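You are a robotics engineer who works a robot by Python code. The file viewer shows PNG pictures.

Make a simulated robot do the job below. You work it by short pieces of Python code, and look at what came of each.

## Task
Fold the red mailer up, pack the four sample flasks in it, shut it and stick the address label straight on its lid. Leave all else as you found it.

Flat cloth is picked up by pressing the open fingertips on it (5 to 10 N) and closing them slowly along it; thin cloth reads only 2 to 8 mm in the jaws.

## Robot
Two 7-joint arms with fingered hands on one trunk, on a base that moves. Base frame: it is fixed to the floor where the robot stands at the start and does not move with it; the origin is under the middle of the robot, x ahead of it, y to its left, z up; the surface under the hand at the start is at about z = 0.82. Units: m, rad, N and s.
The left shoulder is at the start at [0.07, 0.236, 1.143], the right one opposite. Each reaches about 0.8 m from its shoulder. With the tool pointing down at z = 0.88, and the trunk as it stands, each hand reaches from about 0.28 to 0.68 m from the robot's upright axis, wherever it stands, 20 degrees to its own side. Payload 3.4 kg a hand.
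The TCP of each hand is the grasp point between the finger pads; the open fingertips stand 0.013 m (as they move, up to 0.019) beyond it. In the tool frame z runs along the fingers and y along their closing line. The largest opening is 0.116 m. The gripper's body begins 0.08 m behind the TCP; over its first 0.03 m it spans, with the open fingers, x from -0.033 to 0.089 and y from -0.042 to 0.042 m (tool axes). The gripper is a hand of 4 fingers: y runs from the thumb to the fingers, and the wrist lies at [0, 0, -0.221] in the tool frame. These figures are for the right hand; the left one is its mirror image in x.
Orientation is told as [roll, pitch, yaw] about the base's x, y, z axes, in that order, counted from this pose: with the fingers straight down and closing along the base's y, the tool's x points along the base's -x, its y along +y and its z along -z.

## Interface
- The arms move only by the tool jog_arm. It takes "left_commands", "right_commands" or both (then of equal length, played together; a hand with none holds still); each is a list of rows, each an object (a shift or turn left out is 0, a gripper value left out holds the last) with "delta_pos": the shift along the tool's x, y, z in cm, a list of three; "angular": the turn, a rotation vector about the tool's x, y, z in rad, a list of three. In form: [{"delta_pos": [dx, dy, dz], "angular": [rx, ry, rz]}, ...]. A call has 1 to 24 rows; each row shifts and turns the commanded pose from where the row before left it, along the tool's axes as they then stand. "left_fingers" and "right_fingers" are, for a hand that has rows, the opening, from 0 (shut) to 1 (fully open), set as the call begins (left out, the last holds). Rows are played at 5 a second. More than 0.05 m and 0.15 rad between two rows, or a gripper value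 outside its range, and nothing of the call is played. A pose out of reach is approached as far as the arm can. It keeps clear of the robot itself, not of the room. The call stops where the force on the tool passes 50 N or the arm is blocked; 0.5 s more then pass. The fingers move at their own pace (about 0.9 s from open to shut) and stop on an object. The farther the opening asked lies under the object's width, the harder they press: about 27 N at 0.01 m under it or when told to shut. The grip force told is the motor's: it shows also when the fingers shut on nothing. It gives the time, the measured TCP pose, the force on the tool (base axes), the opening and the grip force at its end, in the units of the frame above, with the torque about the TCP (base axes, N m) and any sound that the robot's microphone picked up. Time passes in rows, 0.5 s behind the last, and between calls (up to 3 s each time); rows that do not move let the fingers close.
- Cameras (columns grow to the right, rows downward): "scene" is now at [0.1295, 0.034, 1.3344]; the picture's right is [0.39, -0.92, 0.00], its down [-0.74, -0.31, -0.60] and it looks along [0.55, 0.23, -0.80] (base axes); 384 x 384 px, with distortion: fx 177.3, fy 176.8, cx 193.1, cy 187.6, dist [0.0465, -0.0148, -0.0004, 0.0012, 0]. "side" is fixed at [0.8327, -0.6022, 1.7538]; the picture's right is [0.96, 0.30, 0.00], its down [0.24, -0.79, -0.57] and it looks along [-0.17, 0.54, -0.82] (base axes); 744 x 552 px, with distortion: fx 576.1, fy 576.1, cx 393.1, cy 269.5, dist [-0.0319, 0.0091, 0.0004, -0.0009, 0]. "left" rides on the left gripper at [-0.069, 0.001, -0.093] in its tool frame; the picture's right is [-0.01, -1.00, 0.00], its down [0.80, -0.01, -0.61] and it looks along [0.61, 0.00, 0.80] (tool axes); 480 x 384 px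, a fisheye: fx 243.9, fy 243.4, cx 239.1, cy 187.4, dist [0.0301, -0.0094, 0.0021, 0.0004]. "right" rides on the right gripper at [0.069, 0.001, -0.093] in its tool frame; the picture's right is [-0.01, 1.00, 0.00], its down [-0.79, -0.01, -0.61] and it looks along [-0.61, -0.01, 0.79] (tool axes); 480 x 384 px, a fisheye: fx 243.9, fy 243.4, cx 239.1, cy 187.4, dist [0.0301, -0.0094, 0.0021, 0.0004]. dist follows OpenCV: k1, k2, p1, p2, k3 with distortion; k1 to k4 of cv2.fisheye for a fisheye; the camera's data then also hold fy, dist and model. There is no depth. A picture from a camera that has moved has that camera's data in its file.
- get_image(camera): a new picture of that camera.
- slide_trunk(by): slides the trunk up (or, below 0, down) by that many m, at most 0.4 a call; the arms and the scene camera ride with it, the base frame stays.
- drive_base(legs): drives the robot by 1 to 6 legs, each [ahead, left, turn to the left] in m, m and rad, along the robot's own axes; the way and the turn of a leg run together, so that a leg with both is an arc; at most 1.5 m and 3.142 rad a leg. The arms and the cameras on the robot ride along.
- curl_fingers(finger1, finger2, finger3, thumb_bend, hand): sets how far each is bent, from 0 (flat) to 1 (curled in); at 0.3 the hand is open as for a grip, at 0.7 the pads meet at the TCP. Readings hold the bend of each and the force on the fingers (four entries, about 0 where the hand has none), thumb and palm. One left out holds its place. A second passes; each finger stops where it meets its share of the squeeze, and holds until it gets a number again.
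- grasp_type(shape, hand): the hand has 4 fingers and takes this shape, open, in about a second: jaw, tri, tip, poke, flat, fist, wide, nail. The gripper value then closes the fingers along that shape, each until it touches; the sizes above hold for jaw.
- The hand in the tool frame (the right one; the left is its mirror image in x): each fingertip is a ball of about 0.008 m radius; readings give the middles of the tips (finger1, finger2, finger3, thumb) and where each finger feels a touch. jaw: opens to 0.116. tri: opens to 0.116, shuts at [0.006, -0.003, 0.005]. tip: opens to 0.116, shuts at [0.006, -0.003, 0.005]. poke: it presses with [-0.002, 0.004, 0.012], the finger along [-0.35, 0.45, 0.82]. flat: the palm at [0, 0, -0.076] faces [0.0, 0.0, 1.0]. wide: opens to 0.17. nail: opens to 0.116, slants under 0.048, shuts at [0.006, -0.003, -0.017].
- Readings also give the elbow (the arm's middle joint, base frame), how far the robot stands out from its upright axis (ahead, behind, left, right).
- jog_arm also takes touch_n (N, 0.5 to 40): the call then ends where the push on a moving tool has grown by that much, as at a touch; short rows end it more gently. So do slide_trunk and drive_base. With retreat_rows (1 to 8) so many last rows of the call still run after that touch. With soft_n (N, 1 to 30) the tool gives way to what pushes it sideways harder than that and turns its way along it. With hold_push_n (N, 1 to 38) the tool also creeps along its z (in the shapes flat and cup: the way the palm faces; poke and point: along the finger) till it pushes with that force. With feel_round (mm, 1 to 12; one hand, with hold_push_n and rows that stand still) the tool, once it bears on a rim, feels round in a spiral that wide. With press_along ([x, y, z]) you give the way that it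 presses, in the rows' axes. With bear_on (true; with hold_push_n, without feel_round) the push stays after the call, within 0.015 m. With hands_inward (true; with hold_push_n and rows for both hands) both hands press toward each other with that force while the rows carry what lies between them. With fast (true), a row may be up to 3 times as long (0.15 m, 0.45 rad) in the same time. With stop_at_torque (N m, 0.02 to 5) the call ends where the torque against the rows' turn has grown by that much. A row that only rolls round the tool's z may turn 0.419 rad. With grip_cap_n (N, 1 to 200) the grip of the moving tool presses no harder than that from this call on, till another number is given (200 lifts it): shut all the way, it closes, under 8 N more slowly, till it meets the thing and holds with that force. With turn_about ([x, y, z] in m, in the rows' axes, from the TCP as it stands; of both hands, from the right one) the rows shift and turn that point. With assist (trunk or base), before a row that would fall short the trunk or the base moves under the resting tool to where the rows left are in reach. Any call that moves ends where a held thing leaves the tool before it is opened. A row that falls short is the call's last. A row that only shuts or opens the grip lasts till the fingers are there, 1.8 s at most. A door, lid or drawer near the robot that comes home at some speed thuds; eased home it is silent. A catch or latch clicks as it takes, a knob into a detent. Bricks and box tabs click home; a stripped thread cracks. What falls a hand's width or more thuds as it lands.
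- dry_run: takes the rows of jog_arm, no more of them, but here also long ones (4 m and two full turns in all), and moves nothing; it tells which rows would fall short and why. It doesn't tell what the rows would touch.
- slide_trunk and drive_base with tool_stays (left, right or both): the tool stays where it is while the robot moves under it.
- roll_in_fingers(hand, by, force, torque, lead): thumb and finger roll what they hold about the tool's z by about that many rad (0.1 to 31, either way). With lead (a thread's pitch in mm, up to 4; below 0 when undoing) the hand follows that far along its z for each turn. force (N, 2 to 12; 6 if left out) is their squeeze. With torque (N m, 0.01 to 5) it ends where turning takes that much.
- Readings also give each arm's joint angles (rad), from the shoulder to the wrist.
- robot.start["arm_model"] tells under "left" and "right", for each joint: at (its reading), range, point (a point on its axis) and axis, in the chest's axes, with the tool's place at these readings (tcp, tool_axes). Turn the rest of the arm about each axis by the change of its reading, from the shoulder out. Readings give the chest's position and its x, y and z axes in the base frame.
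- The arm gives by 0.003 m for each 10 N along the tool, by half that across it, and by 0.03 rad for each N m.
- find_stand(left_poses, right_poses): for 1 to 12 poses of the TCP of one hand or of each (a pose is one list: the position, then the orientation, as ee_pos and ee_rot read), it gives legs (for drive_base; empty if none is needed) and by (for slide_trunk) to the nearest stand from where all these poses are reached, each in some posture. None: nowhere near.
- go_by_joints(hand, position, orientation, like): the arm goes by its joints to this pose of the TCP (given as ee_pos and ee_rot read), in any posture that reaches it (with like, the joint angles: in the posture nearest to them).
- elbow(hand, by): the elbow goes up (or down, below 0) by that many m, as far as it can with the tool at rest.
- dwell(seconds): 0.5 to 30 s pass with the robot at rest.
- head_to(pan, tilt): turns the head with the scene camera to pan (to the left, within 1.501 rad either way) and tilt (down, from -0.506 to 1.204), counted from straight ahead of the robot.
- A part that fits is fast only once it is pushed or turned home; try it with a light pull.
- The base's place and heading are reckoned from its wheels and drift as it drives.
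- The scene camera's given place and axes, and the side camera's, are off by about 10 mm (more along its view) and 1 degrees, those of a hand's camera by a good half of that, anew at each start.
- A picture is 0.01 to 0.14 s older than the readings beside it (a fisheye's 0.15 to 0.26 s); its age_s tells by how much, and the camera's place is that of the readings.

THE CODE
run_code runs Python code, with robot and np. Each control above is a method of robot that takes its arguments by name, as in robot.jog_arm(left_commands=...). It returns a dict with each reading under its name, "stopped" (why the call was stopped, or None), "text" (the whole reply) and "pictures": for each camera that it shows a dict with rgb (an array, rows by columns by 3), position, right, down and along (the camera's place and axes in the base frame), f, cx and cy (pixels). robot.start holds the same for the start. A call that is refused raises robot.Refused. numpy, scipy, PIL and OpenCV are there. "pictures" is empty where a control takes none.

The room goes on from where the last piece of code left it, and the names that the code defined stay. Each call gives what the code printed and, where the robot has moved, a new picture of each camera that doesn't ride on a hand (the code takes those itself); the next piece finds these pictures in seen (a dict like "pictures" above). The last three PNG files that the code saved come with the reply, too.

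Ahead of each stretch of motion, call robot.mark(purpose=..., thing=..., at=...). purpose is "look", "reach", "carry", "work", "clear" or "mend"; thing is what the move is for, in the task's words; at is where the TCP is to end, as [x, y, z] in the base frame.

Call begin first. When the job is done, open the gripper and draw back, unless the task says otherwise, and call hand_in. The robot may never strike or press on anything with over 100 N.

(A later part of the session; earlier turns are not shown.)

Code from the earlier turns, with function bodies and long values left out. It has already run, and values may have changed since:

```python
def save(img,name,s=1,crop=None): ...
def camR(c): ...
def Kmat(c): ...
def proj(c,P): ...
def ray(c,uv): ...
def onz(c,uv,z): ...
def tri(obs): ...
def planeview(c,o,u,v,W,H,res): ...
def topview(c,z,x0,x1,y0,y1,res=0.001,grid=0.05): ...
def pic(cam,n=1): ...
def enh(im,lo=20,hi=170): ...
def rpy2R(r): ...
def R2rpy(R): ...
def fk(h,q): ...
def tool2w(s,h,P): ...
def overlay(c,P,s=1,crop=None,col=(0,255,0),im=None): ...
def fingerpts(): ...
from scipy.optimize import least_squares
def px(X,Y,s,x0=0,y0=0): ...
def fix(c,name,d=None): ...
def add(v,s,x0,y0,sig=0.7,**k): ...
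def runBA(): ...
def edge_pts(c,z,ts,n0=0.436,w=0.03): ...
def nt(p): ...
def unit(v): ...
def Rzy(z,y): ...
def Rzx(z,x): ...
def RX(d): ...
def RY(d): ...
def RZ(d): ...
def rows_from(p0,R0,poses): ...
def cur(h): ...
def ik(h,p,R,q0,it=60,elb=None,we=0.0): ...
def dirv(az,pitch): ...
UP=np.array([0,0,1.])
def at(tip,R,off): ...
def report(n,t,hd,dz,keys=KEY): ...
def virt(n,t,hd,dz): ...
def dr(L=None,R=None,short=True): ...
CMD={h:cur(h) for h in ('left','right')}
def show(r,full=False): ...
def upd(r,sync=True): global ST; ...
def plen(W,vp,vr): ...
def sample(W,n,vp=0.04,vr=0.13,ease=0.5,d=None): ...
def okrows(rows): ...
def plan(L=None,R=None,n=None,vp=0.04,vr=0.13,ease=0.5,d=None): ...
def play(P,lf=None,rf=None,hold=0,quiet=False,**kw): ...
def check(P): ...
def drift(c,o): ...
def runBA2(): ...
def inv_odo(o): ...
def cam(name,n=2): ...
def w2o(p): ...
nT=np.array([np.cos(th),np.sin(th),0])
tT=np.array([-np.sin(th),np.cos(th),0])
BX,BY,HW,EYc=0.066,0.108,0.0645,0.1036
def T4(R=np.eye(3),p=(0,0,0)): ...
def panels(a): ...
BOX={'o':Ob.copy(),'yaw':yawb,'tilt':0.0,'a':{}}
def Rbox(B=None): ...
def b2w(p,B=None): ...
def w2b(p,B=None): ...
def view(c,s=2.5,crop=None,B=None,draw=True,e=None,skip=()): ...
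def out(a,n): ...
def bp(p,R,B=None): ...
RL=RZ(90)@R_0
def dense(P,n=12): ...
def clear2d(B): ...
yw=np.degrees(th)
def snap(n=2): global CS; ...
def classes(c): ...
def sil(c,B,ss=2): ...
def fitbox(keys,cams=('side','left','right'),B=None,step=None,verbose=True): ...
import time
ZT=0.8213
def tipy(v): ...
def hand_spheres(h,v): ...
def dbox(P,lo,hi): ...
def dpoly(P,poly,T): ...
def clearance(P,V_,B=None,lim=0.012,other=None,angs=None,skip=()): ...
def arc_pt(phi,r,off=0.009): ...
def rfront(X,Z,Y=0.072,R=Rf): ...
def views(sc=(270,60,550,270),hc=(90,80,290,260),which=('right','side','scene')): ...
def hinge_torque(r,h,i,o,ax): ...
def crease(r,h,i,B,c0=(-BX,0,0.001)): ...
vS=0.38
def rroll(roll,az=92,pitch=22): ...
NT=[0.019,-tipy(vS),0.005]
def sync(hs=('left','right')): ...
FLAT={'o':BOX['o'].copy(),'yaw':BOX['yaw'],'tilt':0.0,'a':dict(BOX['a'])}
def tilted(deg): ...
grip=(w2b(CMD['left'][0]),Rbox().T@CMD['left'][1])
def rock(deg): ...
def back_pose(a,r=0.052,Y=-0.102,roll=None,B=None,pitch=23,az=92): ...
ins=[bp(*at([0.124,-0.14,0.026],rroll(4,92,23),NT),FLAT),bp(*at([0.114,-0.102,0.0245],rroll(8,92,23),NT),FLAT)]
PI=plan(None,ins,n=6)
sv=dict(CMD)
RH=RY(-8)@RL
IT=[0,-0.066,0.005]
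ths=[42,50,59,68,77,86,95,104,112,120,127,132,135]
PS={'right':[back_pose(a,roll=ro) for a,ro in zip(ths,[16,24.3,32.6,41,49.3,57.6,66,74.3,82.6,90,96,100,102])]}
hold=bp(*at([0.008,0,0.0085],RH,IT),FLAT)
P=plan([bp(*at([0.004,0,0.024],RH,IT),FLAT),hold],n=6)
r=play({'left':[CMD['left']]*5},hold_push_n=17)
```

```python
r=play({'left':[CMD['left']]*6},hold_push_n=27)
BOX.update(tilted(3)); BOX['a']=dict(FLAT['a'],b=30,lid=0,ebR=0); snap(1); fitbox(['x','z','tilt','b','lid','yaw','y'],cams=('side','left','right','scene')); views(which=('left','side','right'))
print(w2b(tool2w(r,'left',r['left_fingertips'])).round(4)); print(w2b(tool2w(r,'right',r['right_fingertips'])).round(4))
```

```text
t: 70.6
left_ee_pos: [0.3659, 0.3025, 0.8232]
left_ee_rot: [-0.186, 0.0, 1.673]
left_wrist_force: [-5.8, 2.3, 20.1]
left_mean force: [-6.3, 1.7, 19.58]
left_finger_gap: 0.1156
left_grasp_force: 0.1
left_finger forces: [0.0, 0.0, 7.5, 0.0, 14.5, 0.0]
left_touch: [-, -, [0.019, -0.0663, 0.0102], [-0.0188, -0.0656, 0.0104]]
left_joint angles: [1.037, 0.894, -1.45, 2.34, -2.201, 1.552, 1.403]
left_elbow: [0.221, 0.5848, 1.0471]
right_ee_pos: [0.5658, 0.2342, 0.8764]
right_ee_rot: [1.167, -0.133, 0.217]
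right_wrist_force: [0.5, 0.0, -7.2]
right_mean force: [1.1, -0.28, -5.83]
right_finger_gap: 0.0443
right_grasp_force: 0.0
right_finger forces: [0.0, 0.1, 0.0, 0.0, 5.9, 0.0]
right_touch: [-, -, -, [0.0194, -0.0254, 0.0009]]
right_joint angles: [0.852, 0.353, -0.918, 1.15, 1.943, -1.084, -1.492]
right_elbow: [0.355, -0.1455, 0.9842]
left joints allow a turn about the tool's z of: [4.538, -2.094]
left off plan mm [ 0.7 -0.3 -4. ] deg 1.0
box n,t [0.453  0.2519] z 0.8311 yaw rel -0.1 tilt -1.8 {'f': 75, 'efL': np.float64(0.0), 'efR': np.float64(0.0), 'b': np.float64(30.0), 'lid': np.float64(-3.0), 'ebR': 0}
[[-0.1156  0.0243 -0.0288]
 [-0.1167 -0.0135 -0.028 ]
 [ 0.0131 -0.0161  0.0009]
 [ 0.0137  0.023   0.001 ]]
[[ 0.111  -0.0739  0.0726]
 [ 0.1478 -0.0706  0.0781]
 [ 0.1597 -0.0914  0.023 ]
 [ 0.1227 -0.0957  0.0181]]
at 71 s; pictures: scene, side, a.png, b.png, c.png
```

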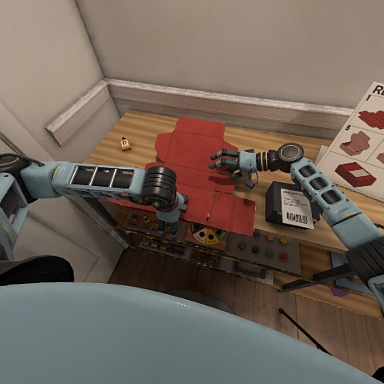

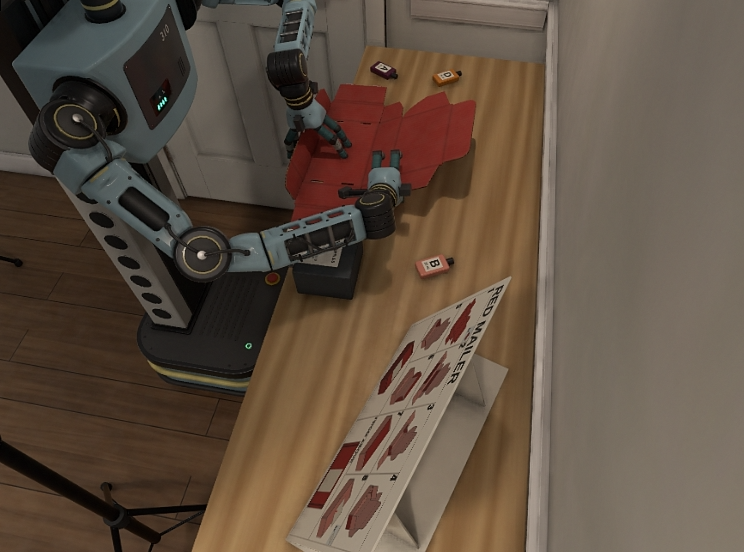

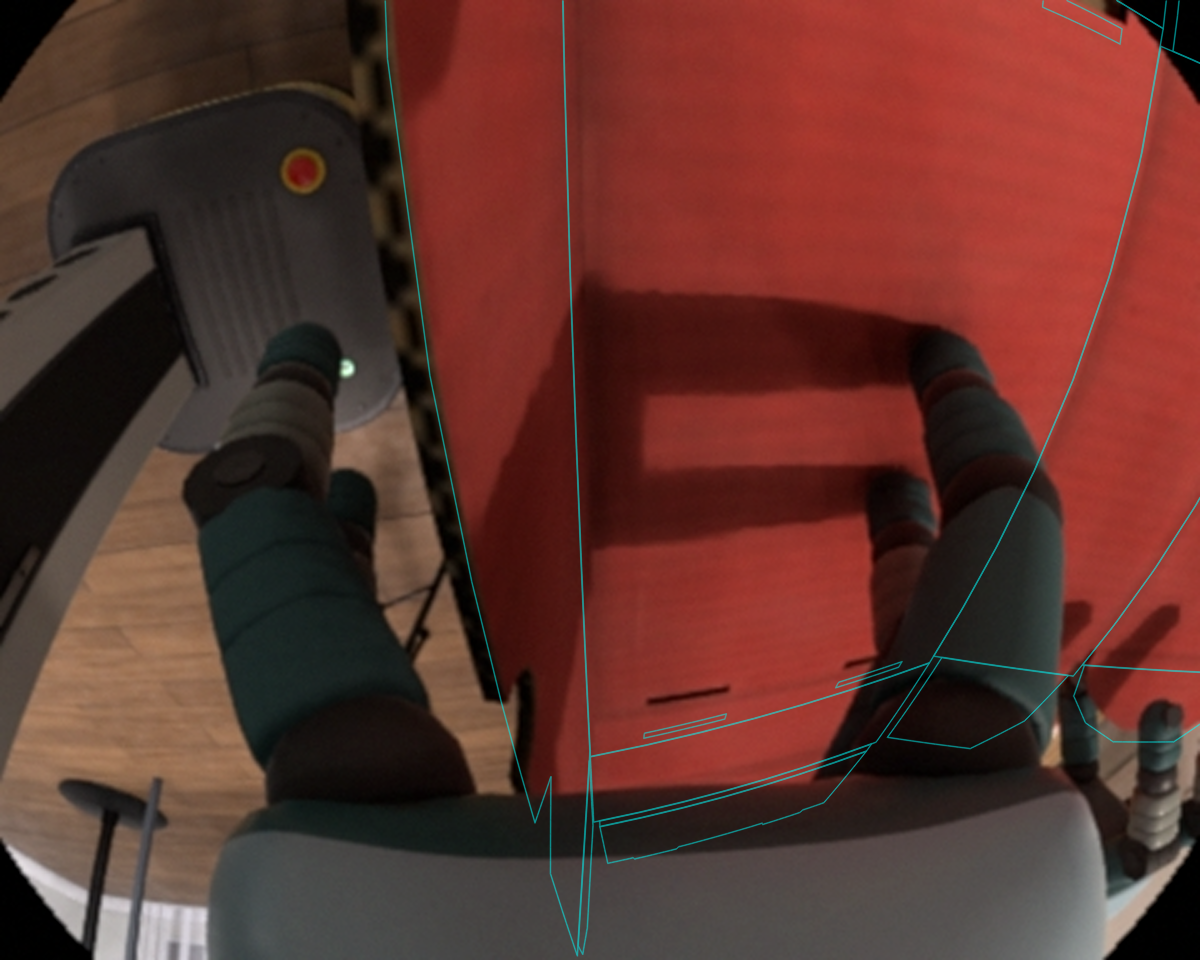

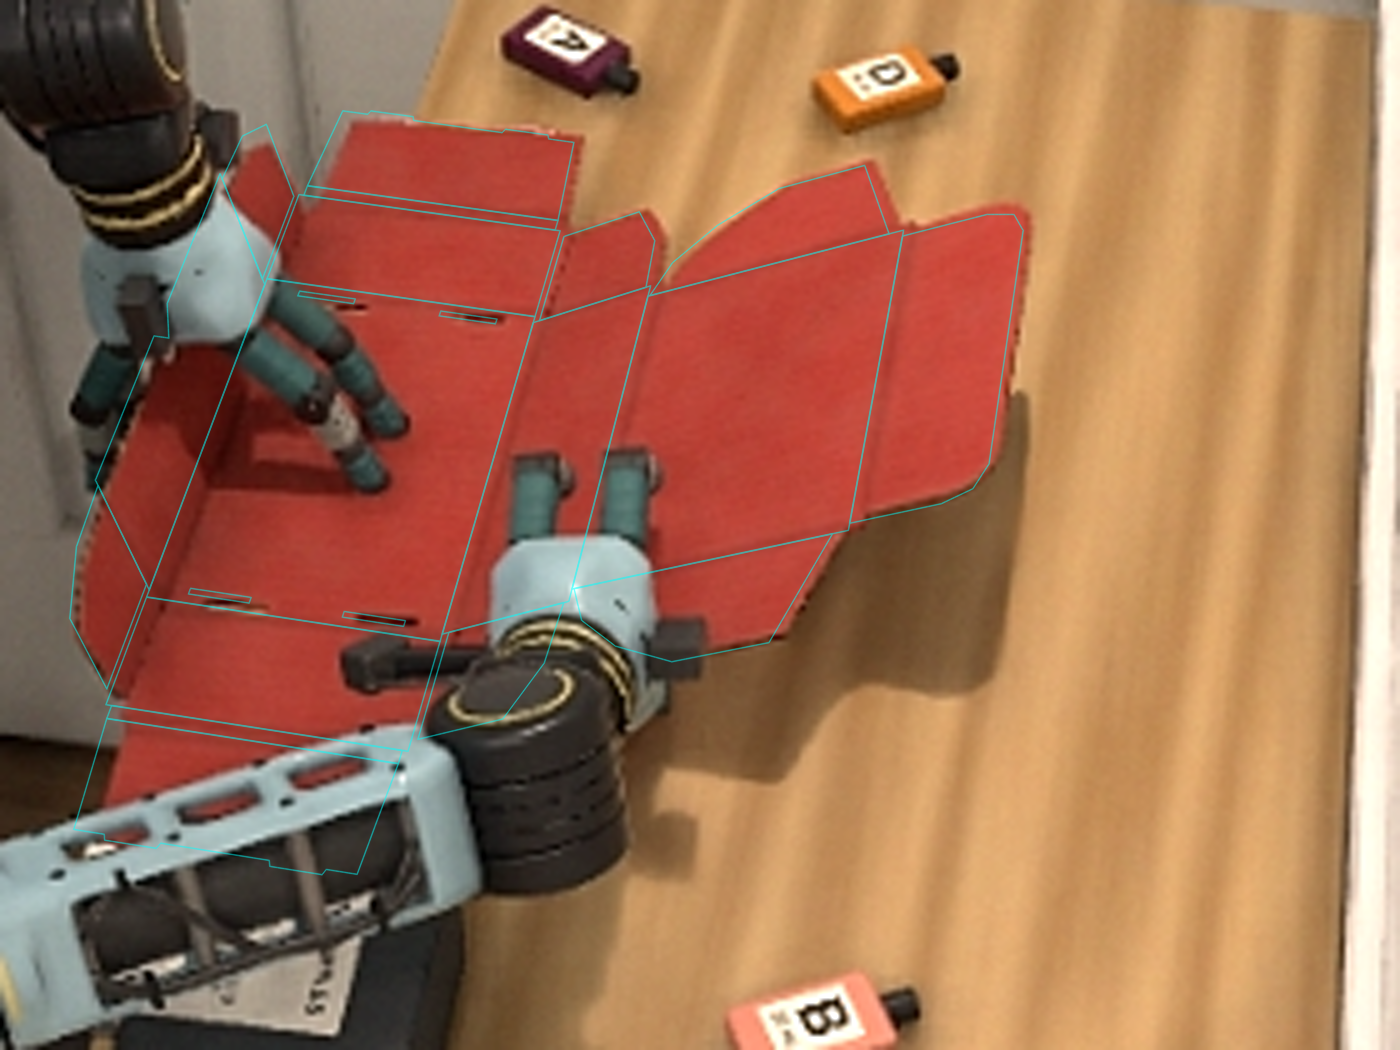

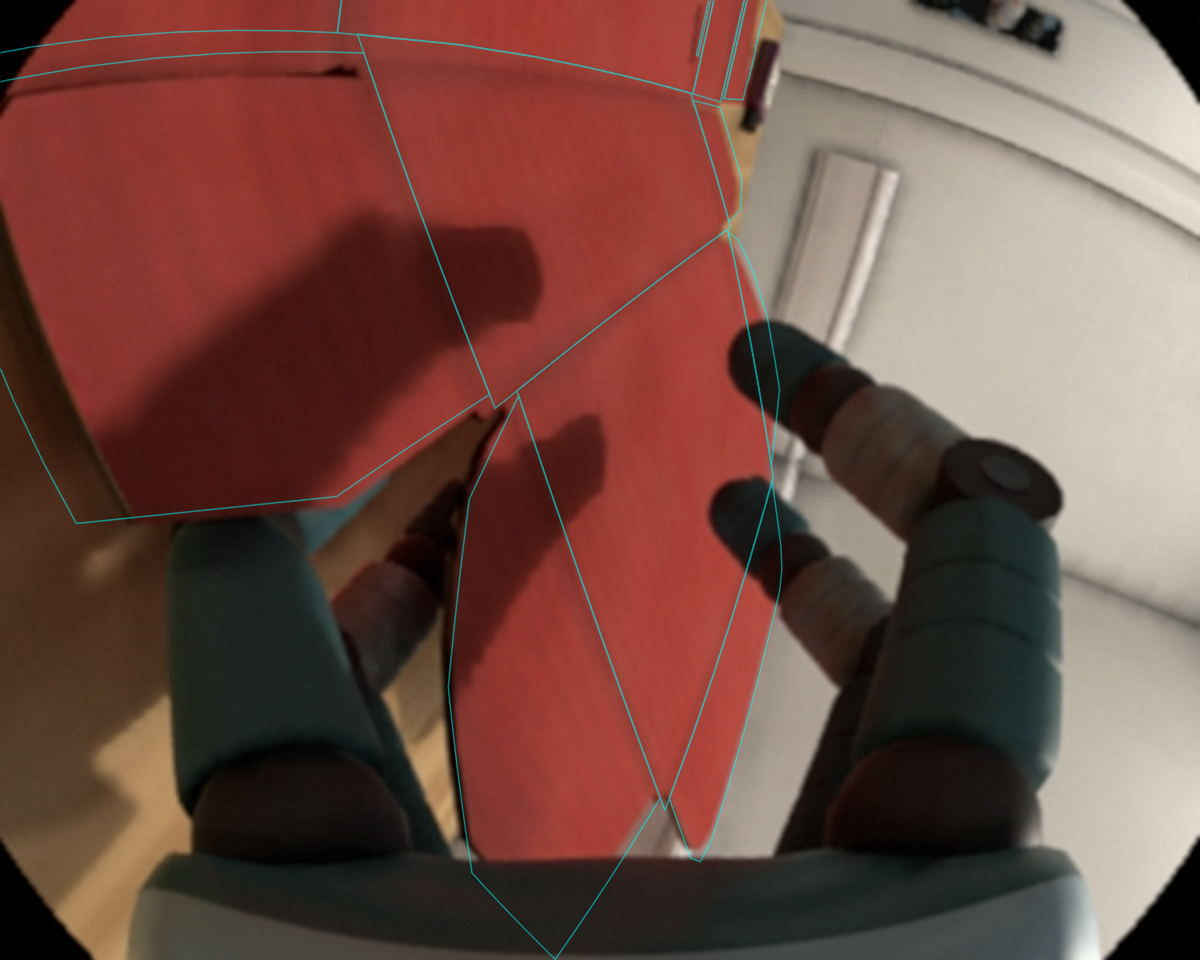

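```python
def Rbox(B=None): B=B or BOX; return RZ(B['yaw'])@RY(-B.get('tilt',0))@RX(B.get('roll',0))
def mkB(B,keys,x):
    b={'o':B['o'].copy(),'yaw':B['yaw'],'tilt':B.get('tilt',0),'roll':B.get('roll',0),'a':dict(B['a'])}
    for k,v in zip(keys,x):
        if k in('x','y','z'): b['o']=b['o']+{'x':nT,'y':tT,'z':UP}[k]*v*0.001
        elif k in('yaw','tilt','roll'): b[k]+=v*0.4
        else: b['a'][k]=b['a'].get(k,0)+v
    return b
def pbox(b): print('box n,t',nt(b['o']),'dz %.4f'%(b['o'][2]-ZT),'yaw rel %.1f tilt %.1f roll %.1f'%(b['yaw']-yw,b.get('tilt',0),b.get('roll',0)),{k:round(float(v),1) for k,v in b['a'].items()})
SCROP=(270,60,550,270); HCROP=(90,80,290,260)
def pk(k,X,Y): return px(X,Y,5,*SCROP[:2]) if k=='side' else px(X,Y,6,*HCROP[:2]) if k=='scene' else px(X,Y,2.5)
def fitpts(keys,obs):
    def res(x):
        b=mkB(BOX,keys,x); PN=panels(b['a']); o=[]
        for k,pn,i,X,Y in obs:
            P=PN[pn][0]; p=P.mean(0) if i is None else P[i]
            o+=list((proj(CS[k],b2w(p,b))-pk(k,X,Y))*(1 if k in('side','scene') else 0.35))
        return np.r_[o,x*0.02]
    s=least_squares(res,np.zeros(len(keys)),loss='soft_l1'); BOX.update(mkB(BOX,keys,s.x)); pbox(BOX); print('res',np.abs(res(s.x)[:-len(keys)]).reshape(-1,2).max(1).round(1))
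from scipy import ndimage as ndi
def fitsil(keys,cams=('side','scene','left','right'),iters=6,prior=0.05):
    CL={}
    for k in cams:
        red,bg=classes(CS[k]); red=ndi.binary_opening(red,iterations=1)|ndi.binary_erosion(red); bg=ndi.binary_opening(bg,iterations=1)
        dr=ndi.distance_transform_edt(~red); db=ndi.distance_transform_edt(~bg); CL[k]=(ndi.gaussian_filter((dr-db)/2,0.8),dr+db,dr,db)
    B0=mkB(BOX,[],[]); x=np.zeros(len(keys))
    def pts(b): return np.concatenate([dense(P,7) for n,(P,T) in panels(b['a']).items() if not n.startswith('slot')])
    for it in range(iters):
        b=mkB(B0,keys,x); W=b2w(pts(b),b); sel={}
        for k in cams:
            c=CS[k]; m=sil(c,b,1); uv=np.nan_to_num(proj(c,W),nan=-5); H_,W_=m.shape; ok=(uv[:,0]>2)&(uv[:,0]<W_-3)&(uv[:,1]>2)&(uv[:,1]<H_-3)&((W-c['position'])@c['along']>0.02)
            u=np.clip(uv.round().astype(int),0,[W_-1,H_-1]); edge=(ndi.minimum_filter(m,3)<0.5)[u[:,1],u[:,0]]
            sdf,ssum,dr,db=CL[k]; sc=(1 if k in('side','scene') else 3); gate=sc*(6 if it<2 else 3 if it<4 else 2)
            gap=np.abs(dr-db)[u[:,1],u[:,0]]; near=np.minimum(dr,db)[u[:,1],u[:,0]]
            sel[k]=np.where(ok&edge&(gap<gate+2)&(near<1.5+0.5*sc))[0]
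        def res(x):
            b=mkB(B0,keys,x); W=b2w(pts(b),b); o=[]
            for k in cams:
                uv=np.nan_to_num(proj(CS[k],W[sel[k]]),nan=-5); o.append(ndi.map_coordinates(CL[k][0],[uv[:,1],uv[:,0]],order=1,mode='nearest')*(2 if k in('side','scene') else 0.6))
            return np.r_[np.concatenate(o),x*prior]
        x=least_squares(res,x,loss='soft_l1',diff_step=None,x_scale=1.0,jac='2-point',max_nfev=8).x
    BOX.update(mkB(B0,keys,x)); pbox(BOX); print({k:len(v) for k,v in sel.items()},'rms %.2f'%np.sqrt(np.mean(res(x)**2)))
fitpts(['x','y','z','yaw','tilt','roll','b','lid'],[('side','slot-1R',None,240,604),('side','slot1R',None,390,620),('side','slot1L',None,476,315),('side','slot-1L',None,345,303),('side','iL',1,585,137),('side','iL',10,352,122),('side','dL',4,875,161),('side','dR',4,785,638),('left','slot-1R',None,688,695),('right','dR',0,503,408)])
t0=time.time(); fitsil(['x','y','z','yaw','tilt','roll','b','lid','f','ebR']); print(time.time()-t0)
views(which=('left','side','right'))
print(w2b(tool2w(r,'left',r['left_fingertips'])).round(4)); print(w2b(tool2w(r,'right',r['right_fingertips'])).round(4))
```

```text
box n,t [0.4581 0.2569] dz 0.0035 yaw rel 0.2 tilt 2.2 roll 0.3 {'f': 75.0, 'efL': 0.0, 'efR': 0.0, 'b': 22.6, 'lid': 2.4, 'ebR': 0.0}
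res [2.8 2.8 3.  1.9 1.4 2.6 1.9 2.9 5.3 1.7]
box n,t [0.4573 0.2566] dz 0.0038 yaw rel 0.2 tilt 2.0 roll 0.2 {'f': 74.2, 'efL': 0.0, 'efR': 0.0, 'b': 23.9, 'lid': 1.0, 'ebR': 9.4}
{'side': 216, 'scene': 187, 'left': 14, 'right': 151} rms 1.05
3.5908470153808594
[[-0.1213  0.02   -0.015 ]
 [-0.1225 -0.0178 -0.014 ]
 [ 0.0089 -0.0208  0.0063]
 [ 0.0097  0.0183  0.0062]]
[[ 0.1111 -0.0788  0.0716]
 [ 0.1482 -0.0756  0.0746]
 [ 0.1563 -0.0968  0.0189]
 [ 0.1191 -0.1009  0.0165]]
at 71 s; pictures: a.png, b.png, c.png
```

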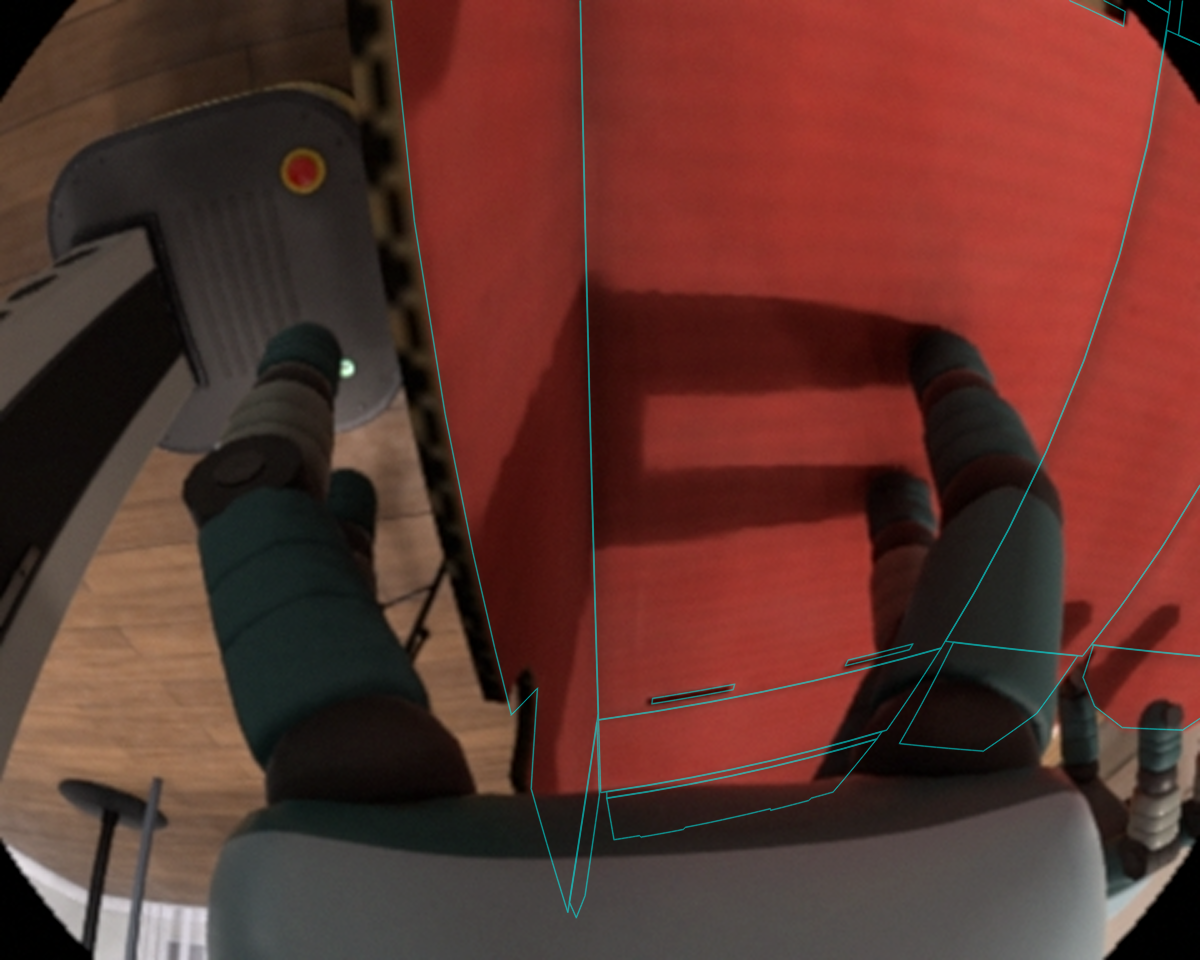

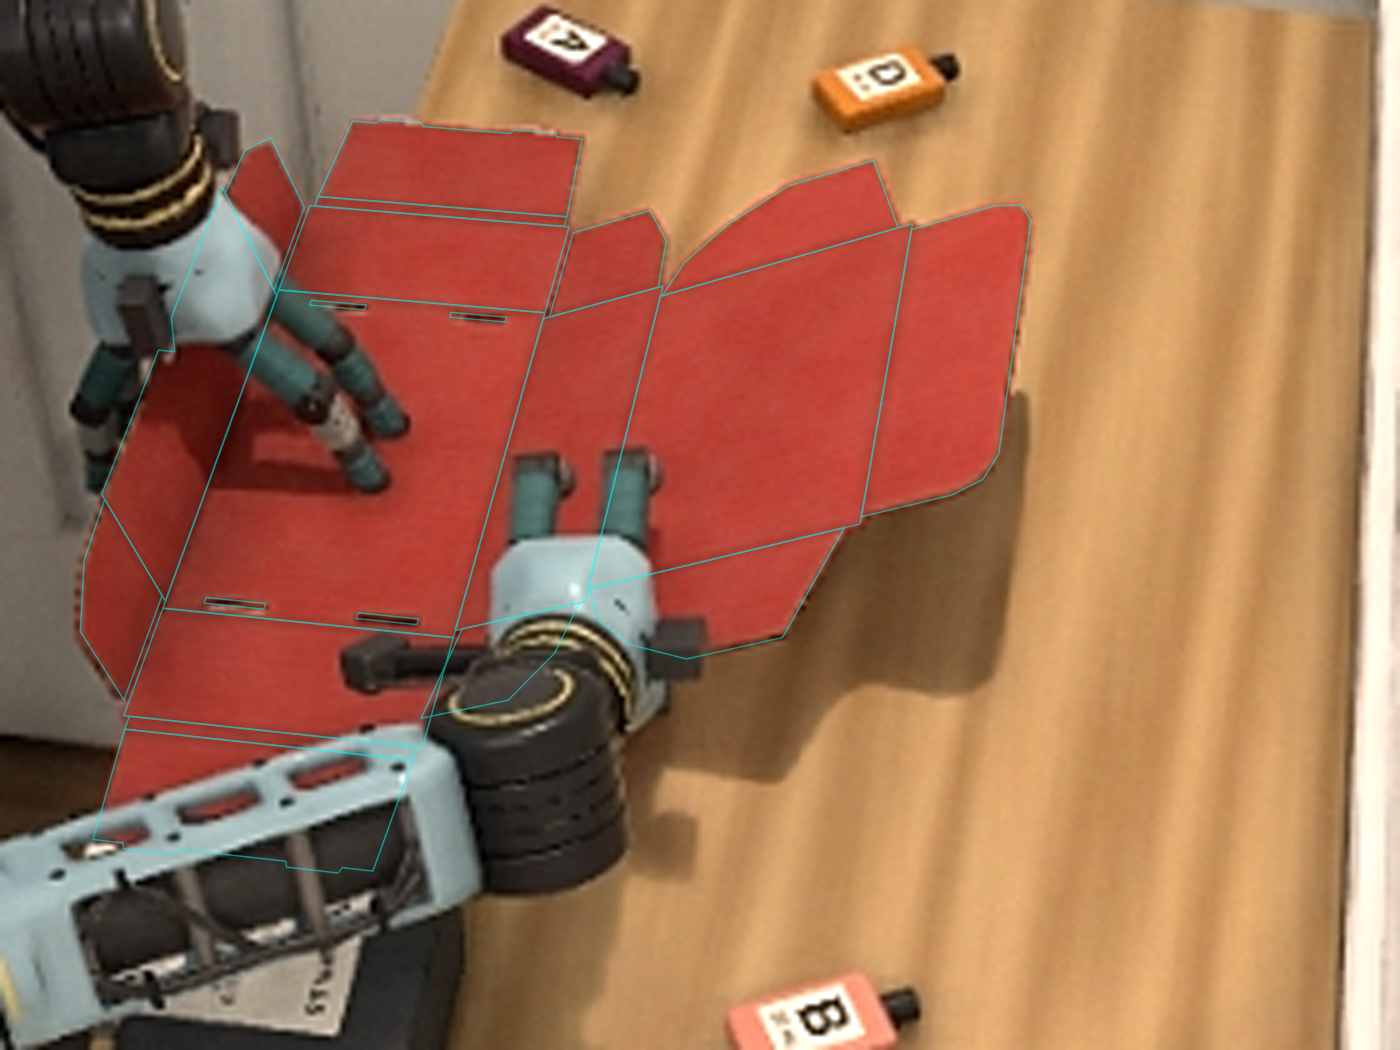

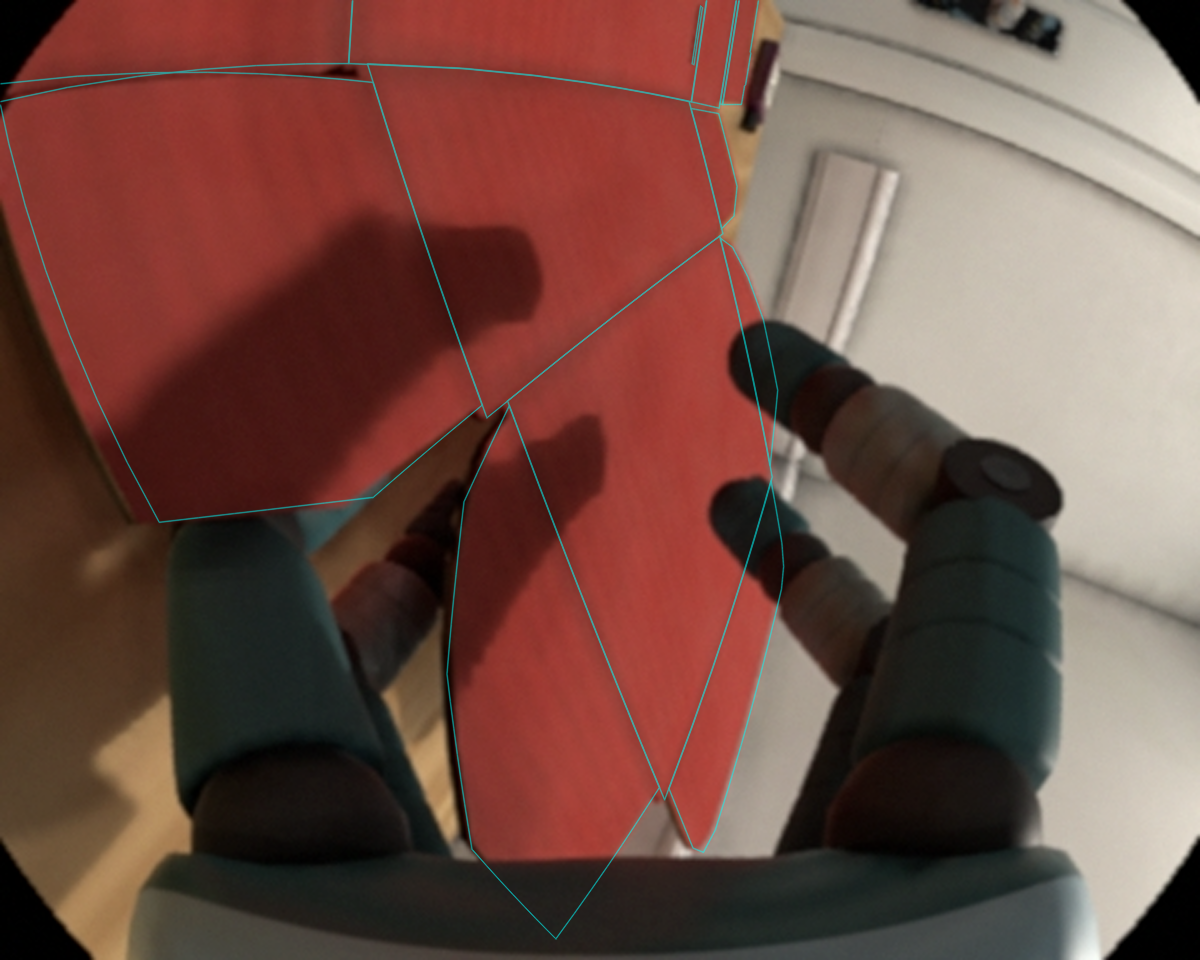

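```python
FLAT.update(o=0.4575*nT+0.2566*tT+[0,0,ZT+0.0015],yaw=yw+0.2)
sync(('right',))
ths=[40,49,58,67,76,85,93,98]; ros=[15,23.3,31.6,40,48.3,56.6,65,73]
PS={'right':[back_pose(a,r=0.054,roll=ro,pitch=23+1.5*i/7,Y=-0.103) for i,(a,ro) in enumerate(zip(ths,ros))]}
assert okrows(rows_from(*CMD['right'],PS['right']))
robot.mark(purpose='work',thing='back wall of the red mailer',at=list(PS['right'][-1][0]))
r=play(PS,hold=2)
BOX.update(o=FLAT['o'].copy(),tilt=0,roll=0); BOX['a'].update(b=97,lid=0,ebR=0); snap(1); fitsil(['x','y','z','yaw','tilt','roll','b','lid'])
SCROP=(260,20,540,270)
def views(which=('right','side','scene'),draw=True):
    for k,n in zip(which,'abc'):
        out(view(CS[k],5,SCROP,e=(0,150),draw=draw) if k=='side' else view(CS[k],6,HCROP,e=(0,200),draw=draw) if k=='scene' else view(CS[k],e=(0,200),draw=draw),n+'.png')
views()
```

```text
t: 73.4
left_ee_pos: [0.3666, 0.304, 0.8208]
left_ee_rot: [-0.183, 0.003, 1.668]
left_wrist_force: [-3.4, 1.5, 19.0]
left_mean force: [-4.65, 0.32, 19.55]
left_finger_gap: 0.1151
left_grasp_force: 0.1
left_finger forces: [0.1, 0.0, 9.8, 0.0, 9.2, 0.0]
left_touch: [-, -, [0.0188, -0.0651, 0.0101], [-0.019, -0.0647, 0.0098]]
left_joint angles: [1.035, 0.894, -1.45, 2.334, -2.196, 1.545, 1.393]
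left_elbow: [0.221, 0.5848, 1.0471]
right_ee_pos: [0.4804, 0.2189, 0.9074]
right_ee_rot: [0.565, -1.065, 1.1]
right_wrist_force: [1.9, 1.9, -0.4]
right_mean force: [3.27, 1.77, -0.49]
right_finger_gap: 0.0435
right_grasp_force: 0.0
right_finger forces: [0.0, 0.0, 0.0, 0.1, 2.9, 0.0]
right_touch: [-, -, -, [0.0215, -0.0235, 0.0046]]
right_joint angles: [0.672, 0.586, -0.876, 1.712, 1.785, -0.974, -2.313]
right_elbow: [0.3119, -0.2093, 0.9683]
right joints allow a turn about the tool's z of: [5.934, -0.698]
right off plan mm [1.4 0.  2.3] deg 0.6
box n,t [0.4568 0.2562] dz -0.0000 yaw rel -0.4 tilt -0.9 roll 0.5 {'f': 74.2, 'efL': 0.0, 'efR': 0.0, 'b': 94.8, 'lid': 0.5, 'ebR': 0.0}
{'side': 147, 'scene': 143, 'left': 1, 'right': 223} rms 1.08
at 73 s; pictures: scene, side, a.png, b.png, c.png
```

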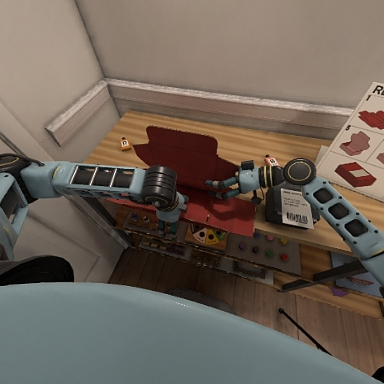

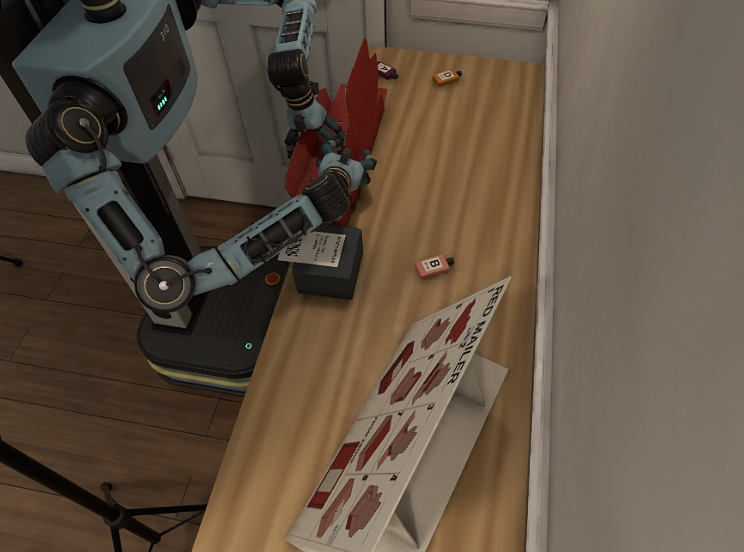

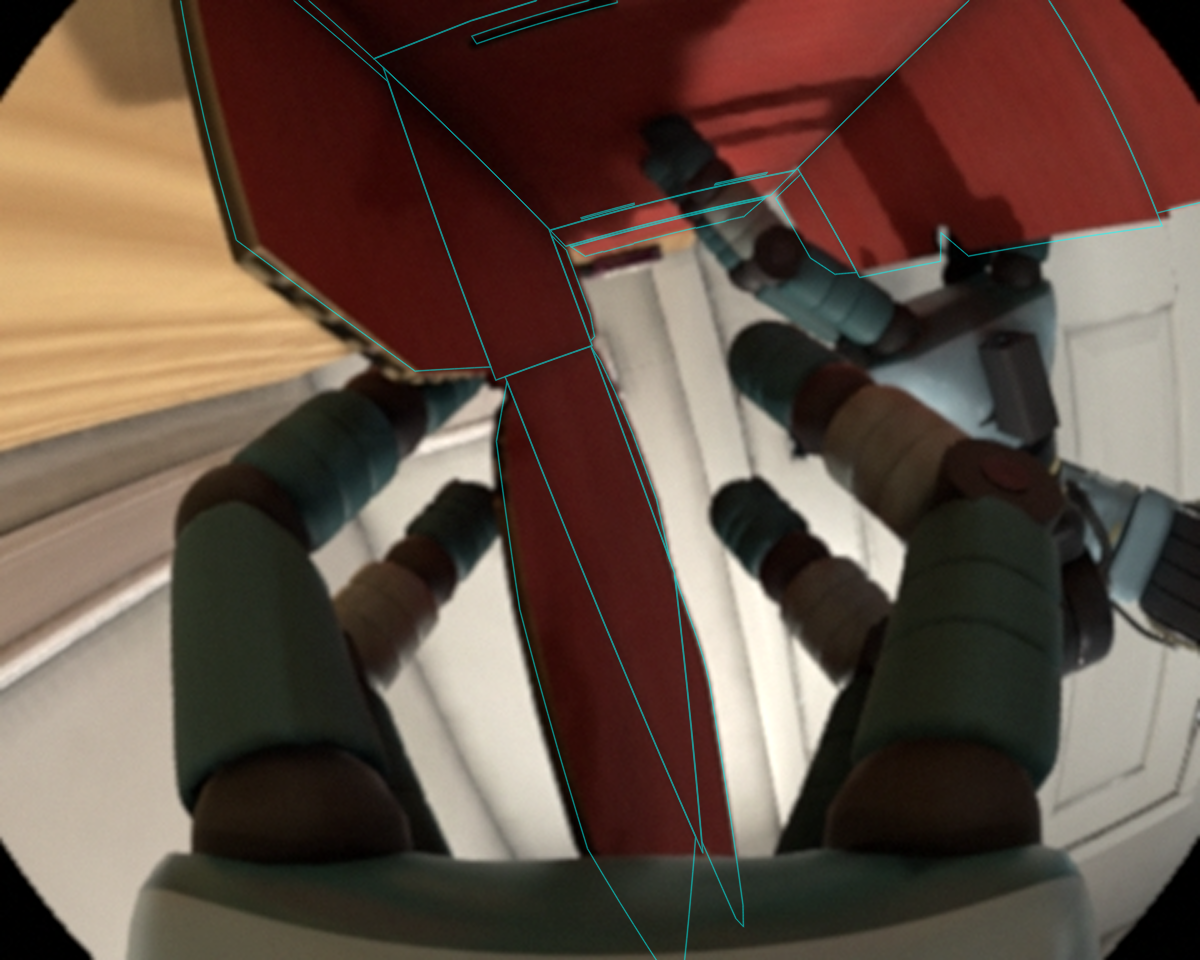

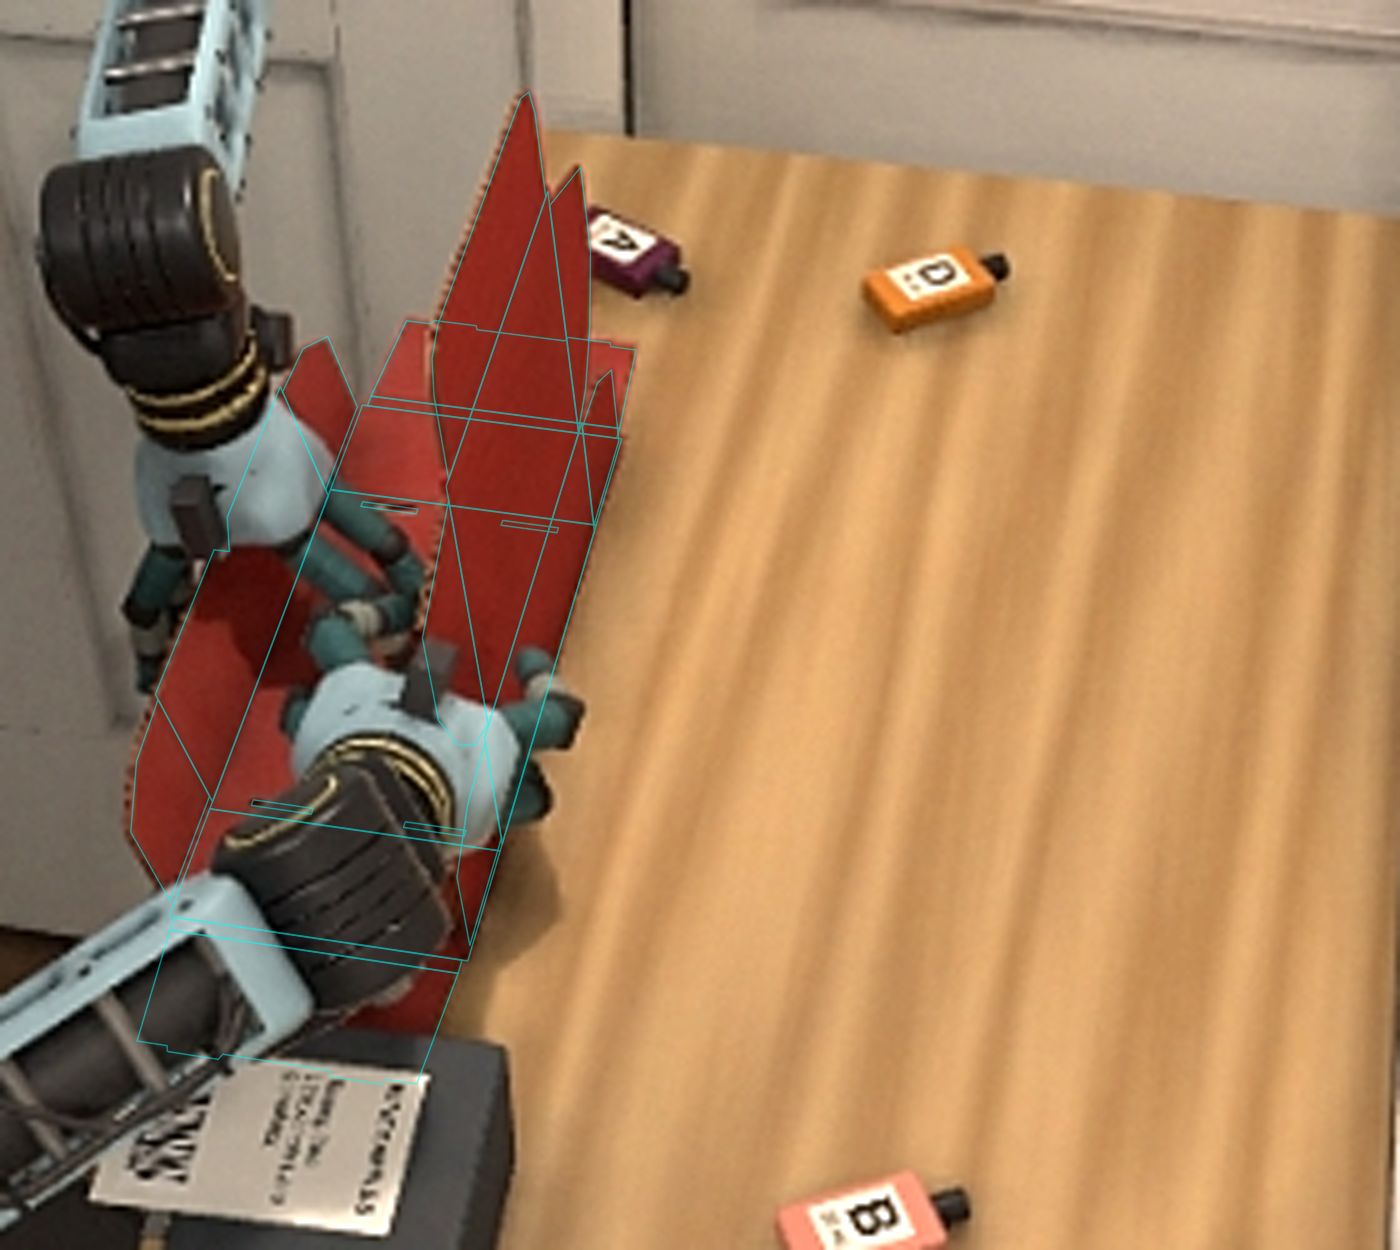

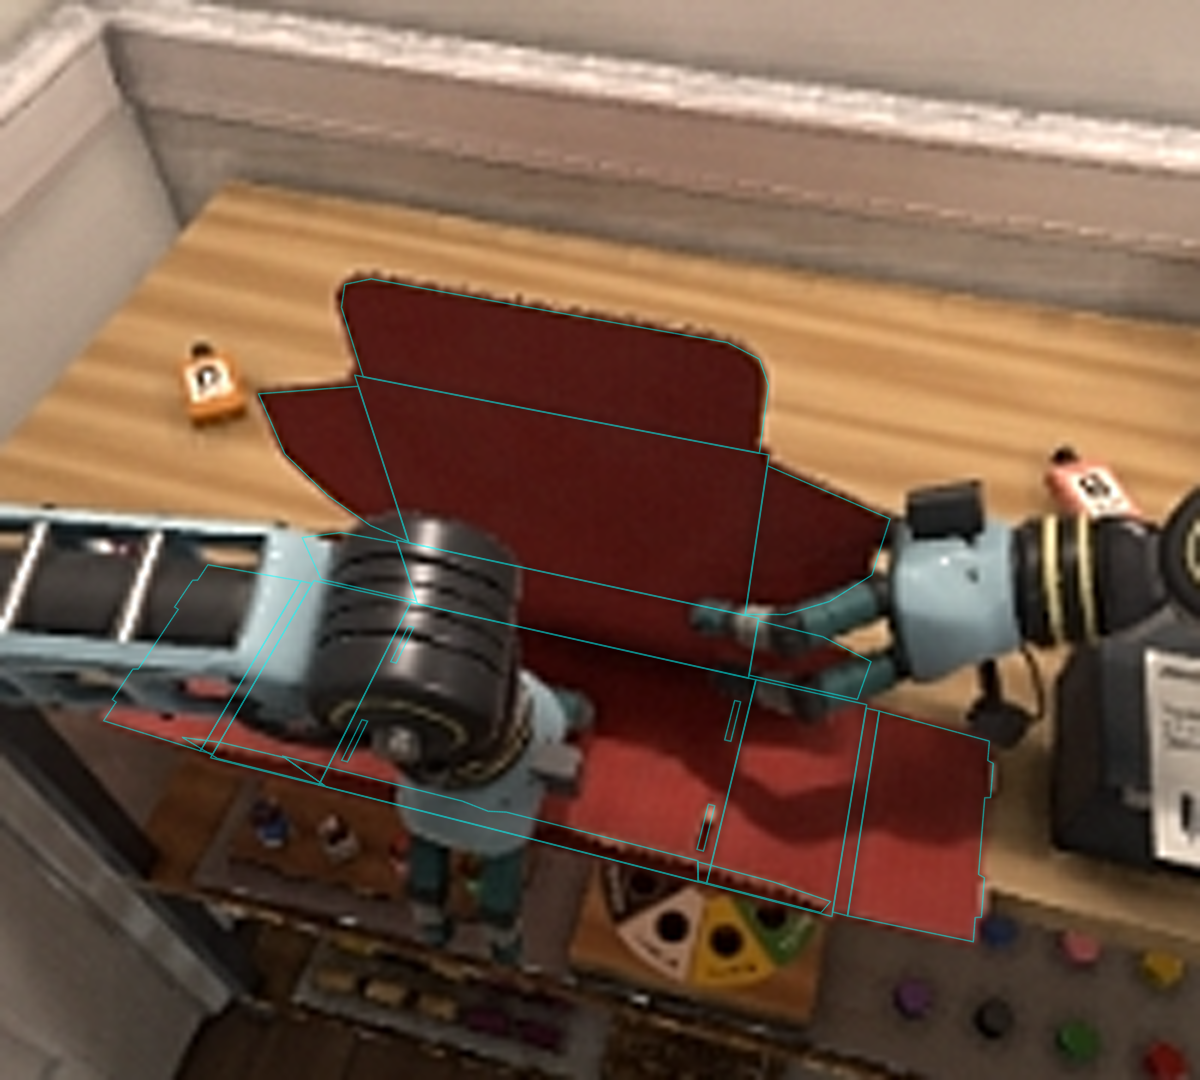

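```python
FLAT.update(o=0.457*nT+0.2562*tT+[0,0,ZT],yaw=yw-0.3)
sync(('right',))
ths=[107,115,123,130,135,138]; ros=[81,88,94,98,100,101]
PS={'right':[back_pose(a,r=0.054,roll=ro,pitch=25,Y=-0.1035) for a,ro in zip(ths,ros)]}
assert okrows(rows_from(*CMD['right'],PS['right'])) and check(PS)
robot.mark(purpose='work',thing='back wall of the red mailer',at=list(PS['right'][-1][0]))
r=play(PS,hold=2)
BOX.update(o=FLAT['o'].copy(),tilt=0,roll=0); BOX['a'].update(b=130,lid=-14); snap(1); fitsil(['x','y','yaw','b','lid','tuck'])
views()
```

```text
6 rows: every row is in reach
t: 75.7
left_ee_pos: [0.3665, 0.3039, 0.8205]
left_ee_rot: [-0.181, 0.002, 1.668]
left_wrist_force: [-2.8, 0.5, 18.5]
left_mean force: [-3.39, 0.63, 18.56]
left_finger_gap: 0.1144
left_grasp_force: 0.1
left_finger forces: [0.0, 0.0, 10.1, 0.0, 8.5, 0.0]
left_touch: [-, -, [0.0191, -0.0647, 0.0096], [-0.0193, -0.0647, 0.0101]]
left_joint angles: [1.035, 0.892, -1.45, 2.33, -2.194, 1.546, 1.391]
left_elbow: [0.221, 0.5848, 1.0471]
right_ee_pos: [0.4347, 0.2056, 0.881]
right_ee_rot: [-0.427, -1.098, 2.193]
right_wrist_force: [6.1, 3.9, 6.9]
right_mean force: [5.07, 2.35, 6.88]
right_finger_gap: 0.046
right_grasp_force: 0.1
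right_finger forces: [0.0, 0.1, 0.0, 0.1, 9.3, 0.1]
right_touch: [-, -, -, [0.0211, -0.0275, 0.0065]]
right_joint angles: [0.513, 0.668, -0.859, 1.878, 1.71, -0.902, -2.793]
right_elbow: [0.279, -0.2348, 0.9527]
right joints allow a turn about the tool's z of: [6.283, -0.175]
right off plan mm [ 1.2 -0.6  2.1] deg 1.1
box n,t [0.4567 0.2566] dz 0.0000 yaw rel -0.6 tilt 0.0 roll 0.0 {'f': 74.2, 'efL': 0.0, 'efR': 0.0, 'b': 129.5, 'lid': -12.5, 'ebR': 0.0, 'tuck': 1.4}
{'side': 152, 'scene': 72, 'left': 10, 'right': 177} rms 1.22
at 76 s; pictures: scene, side, a.png, b.png, c.png
```

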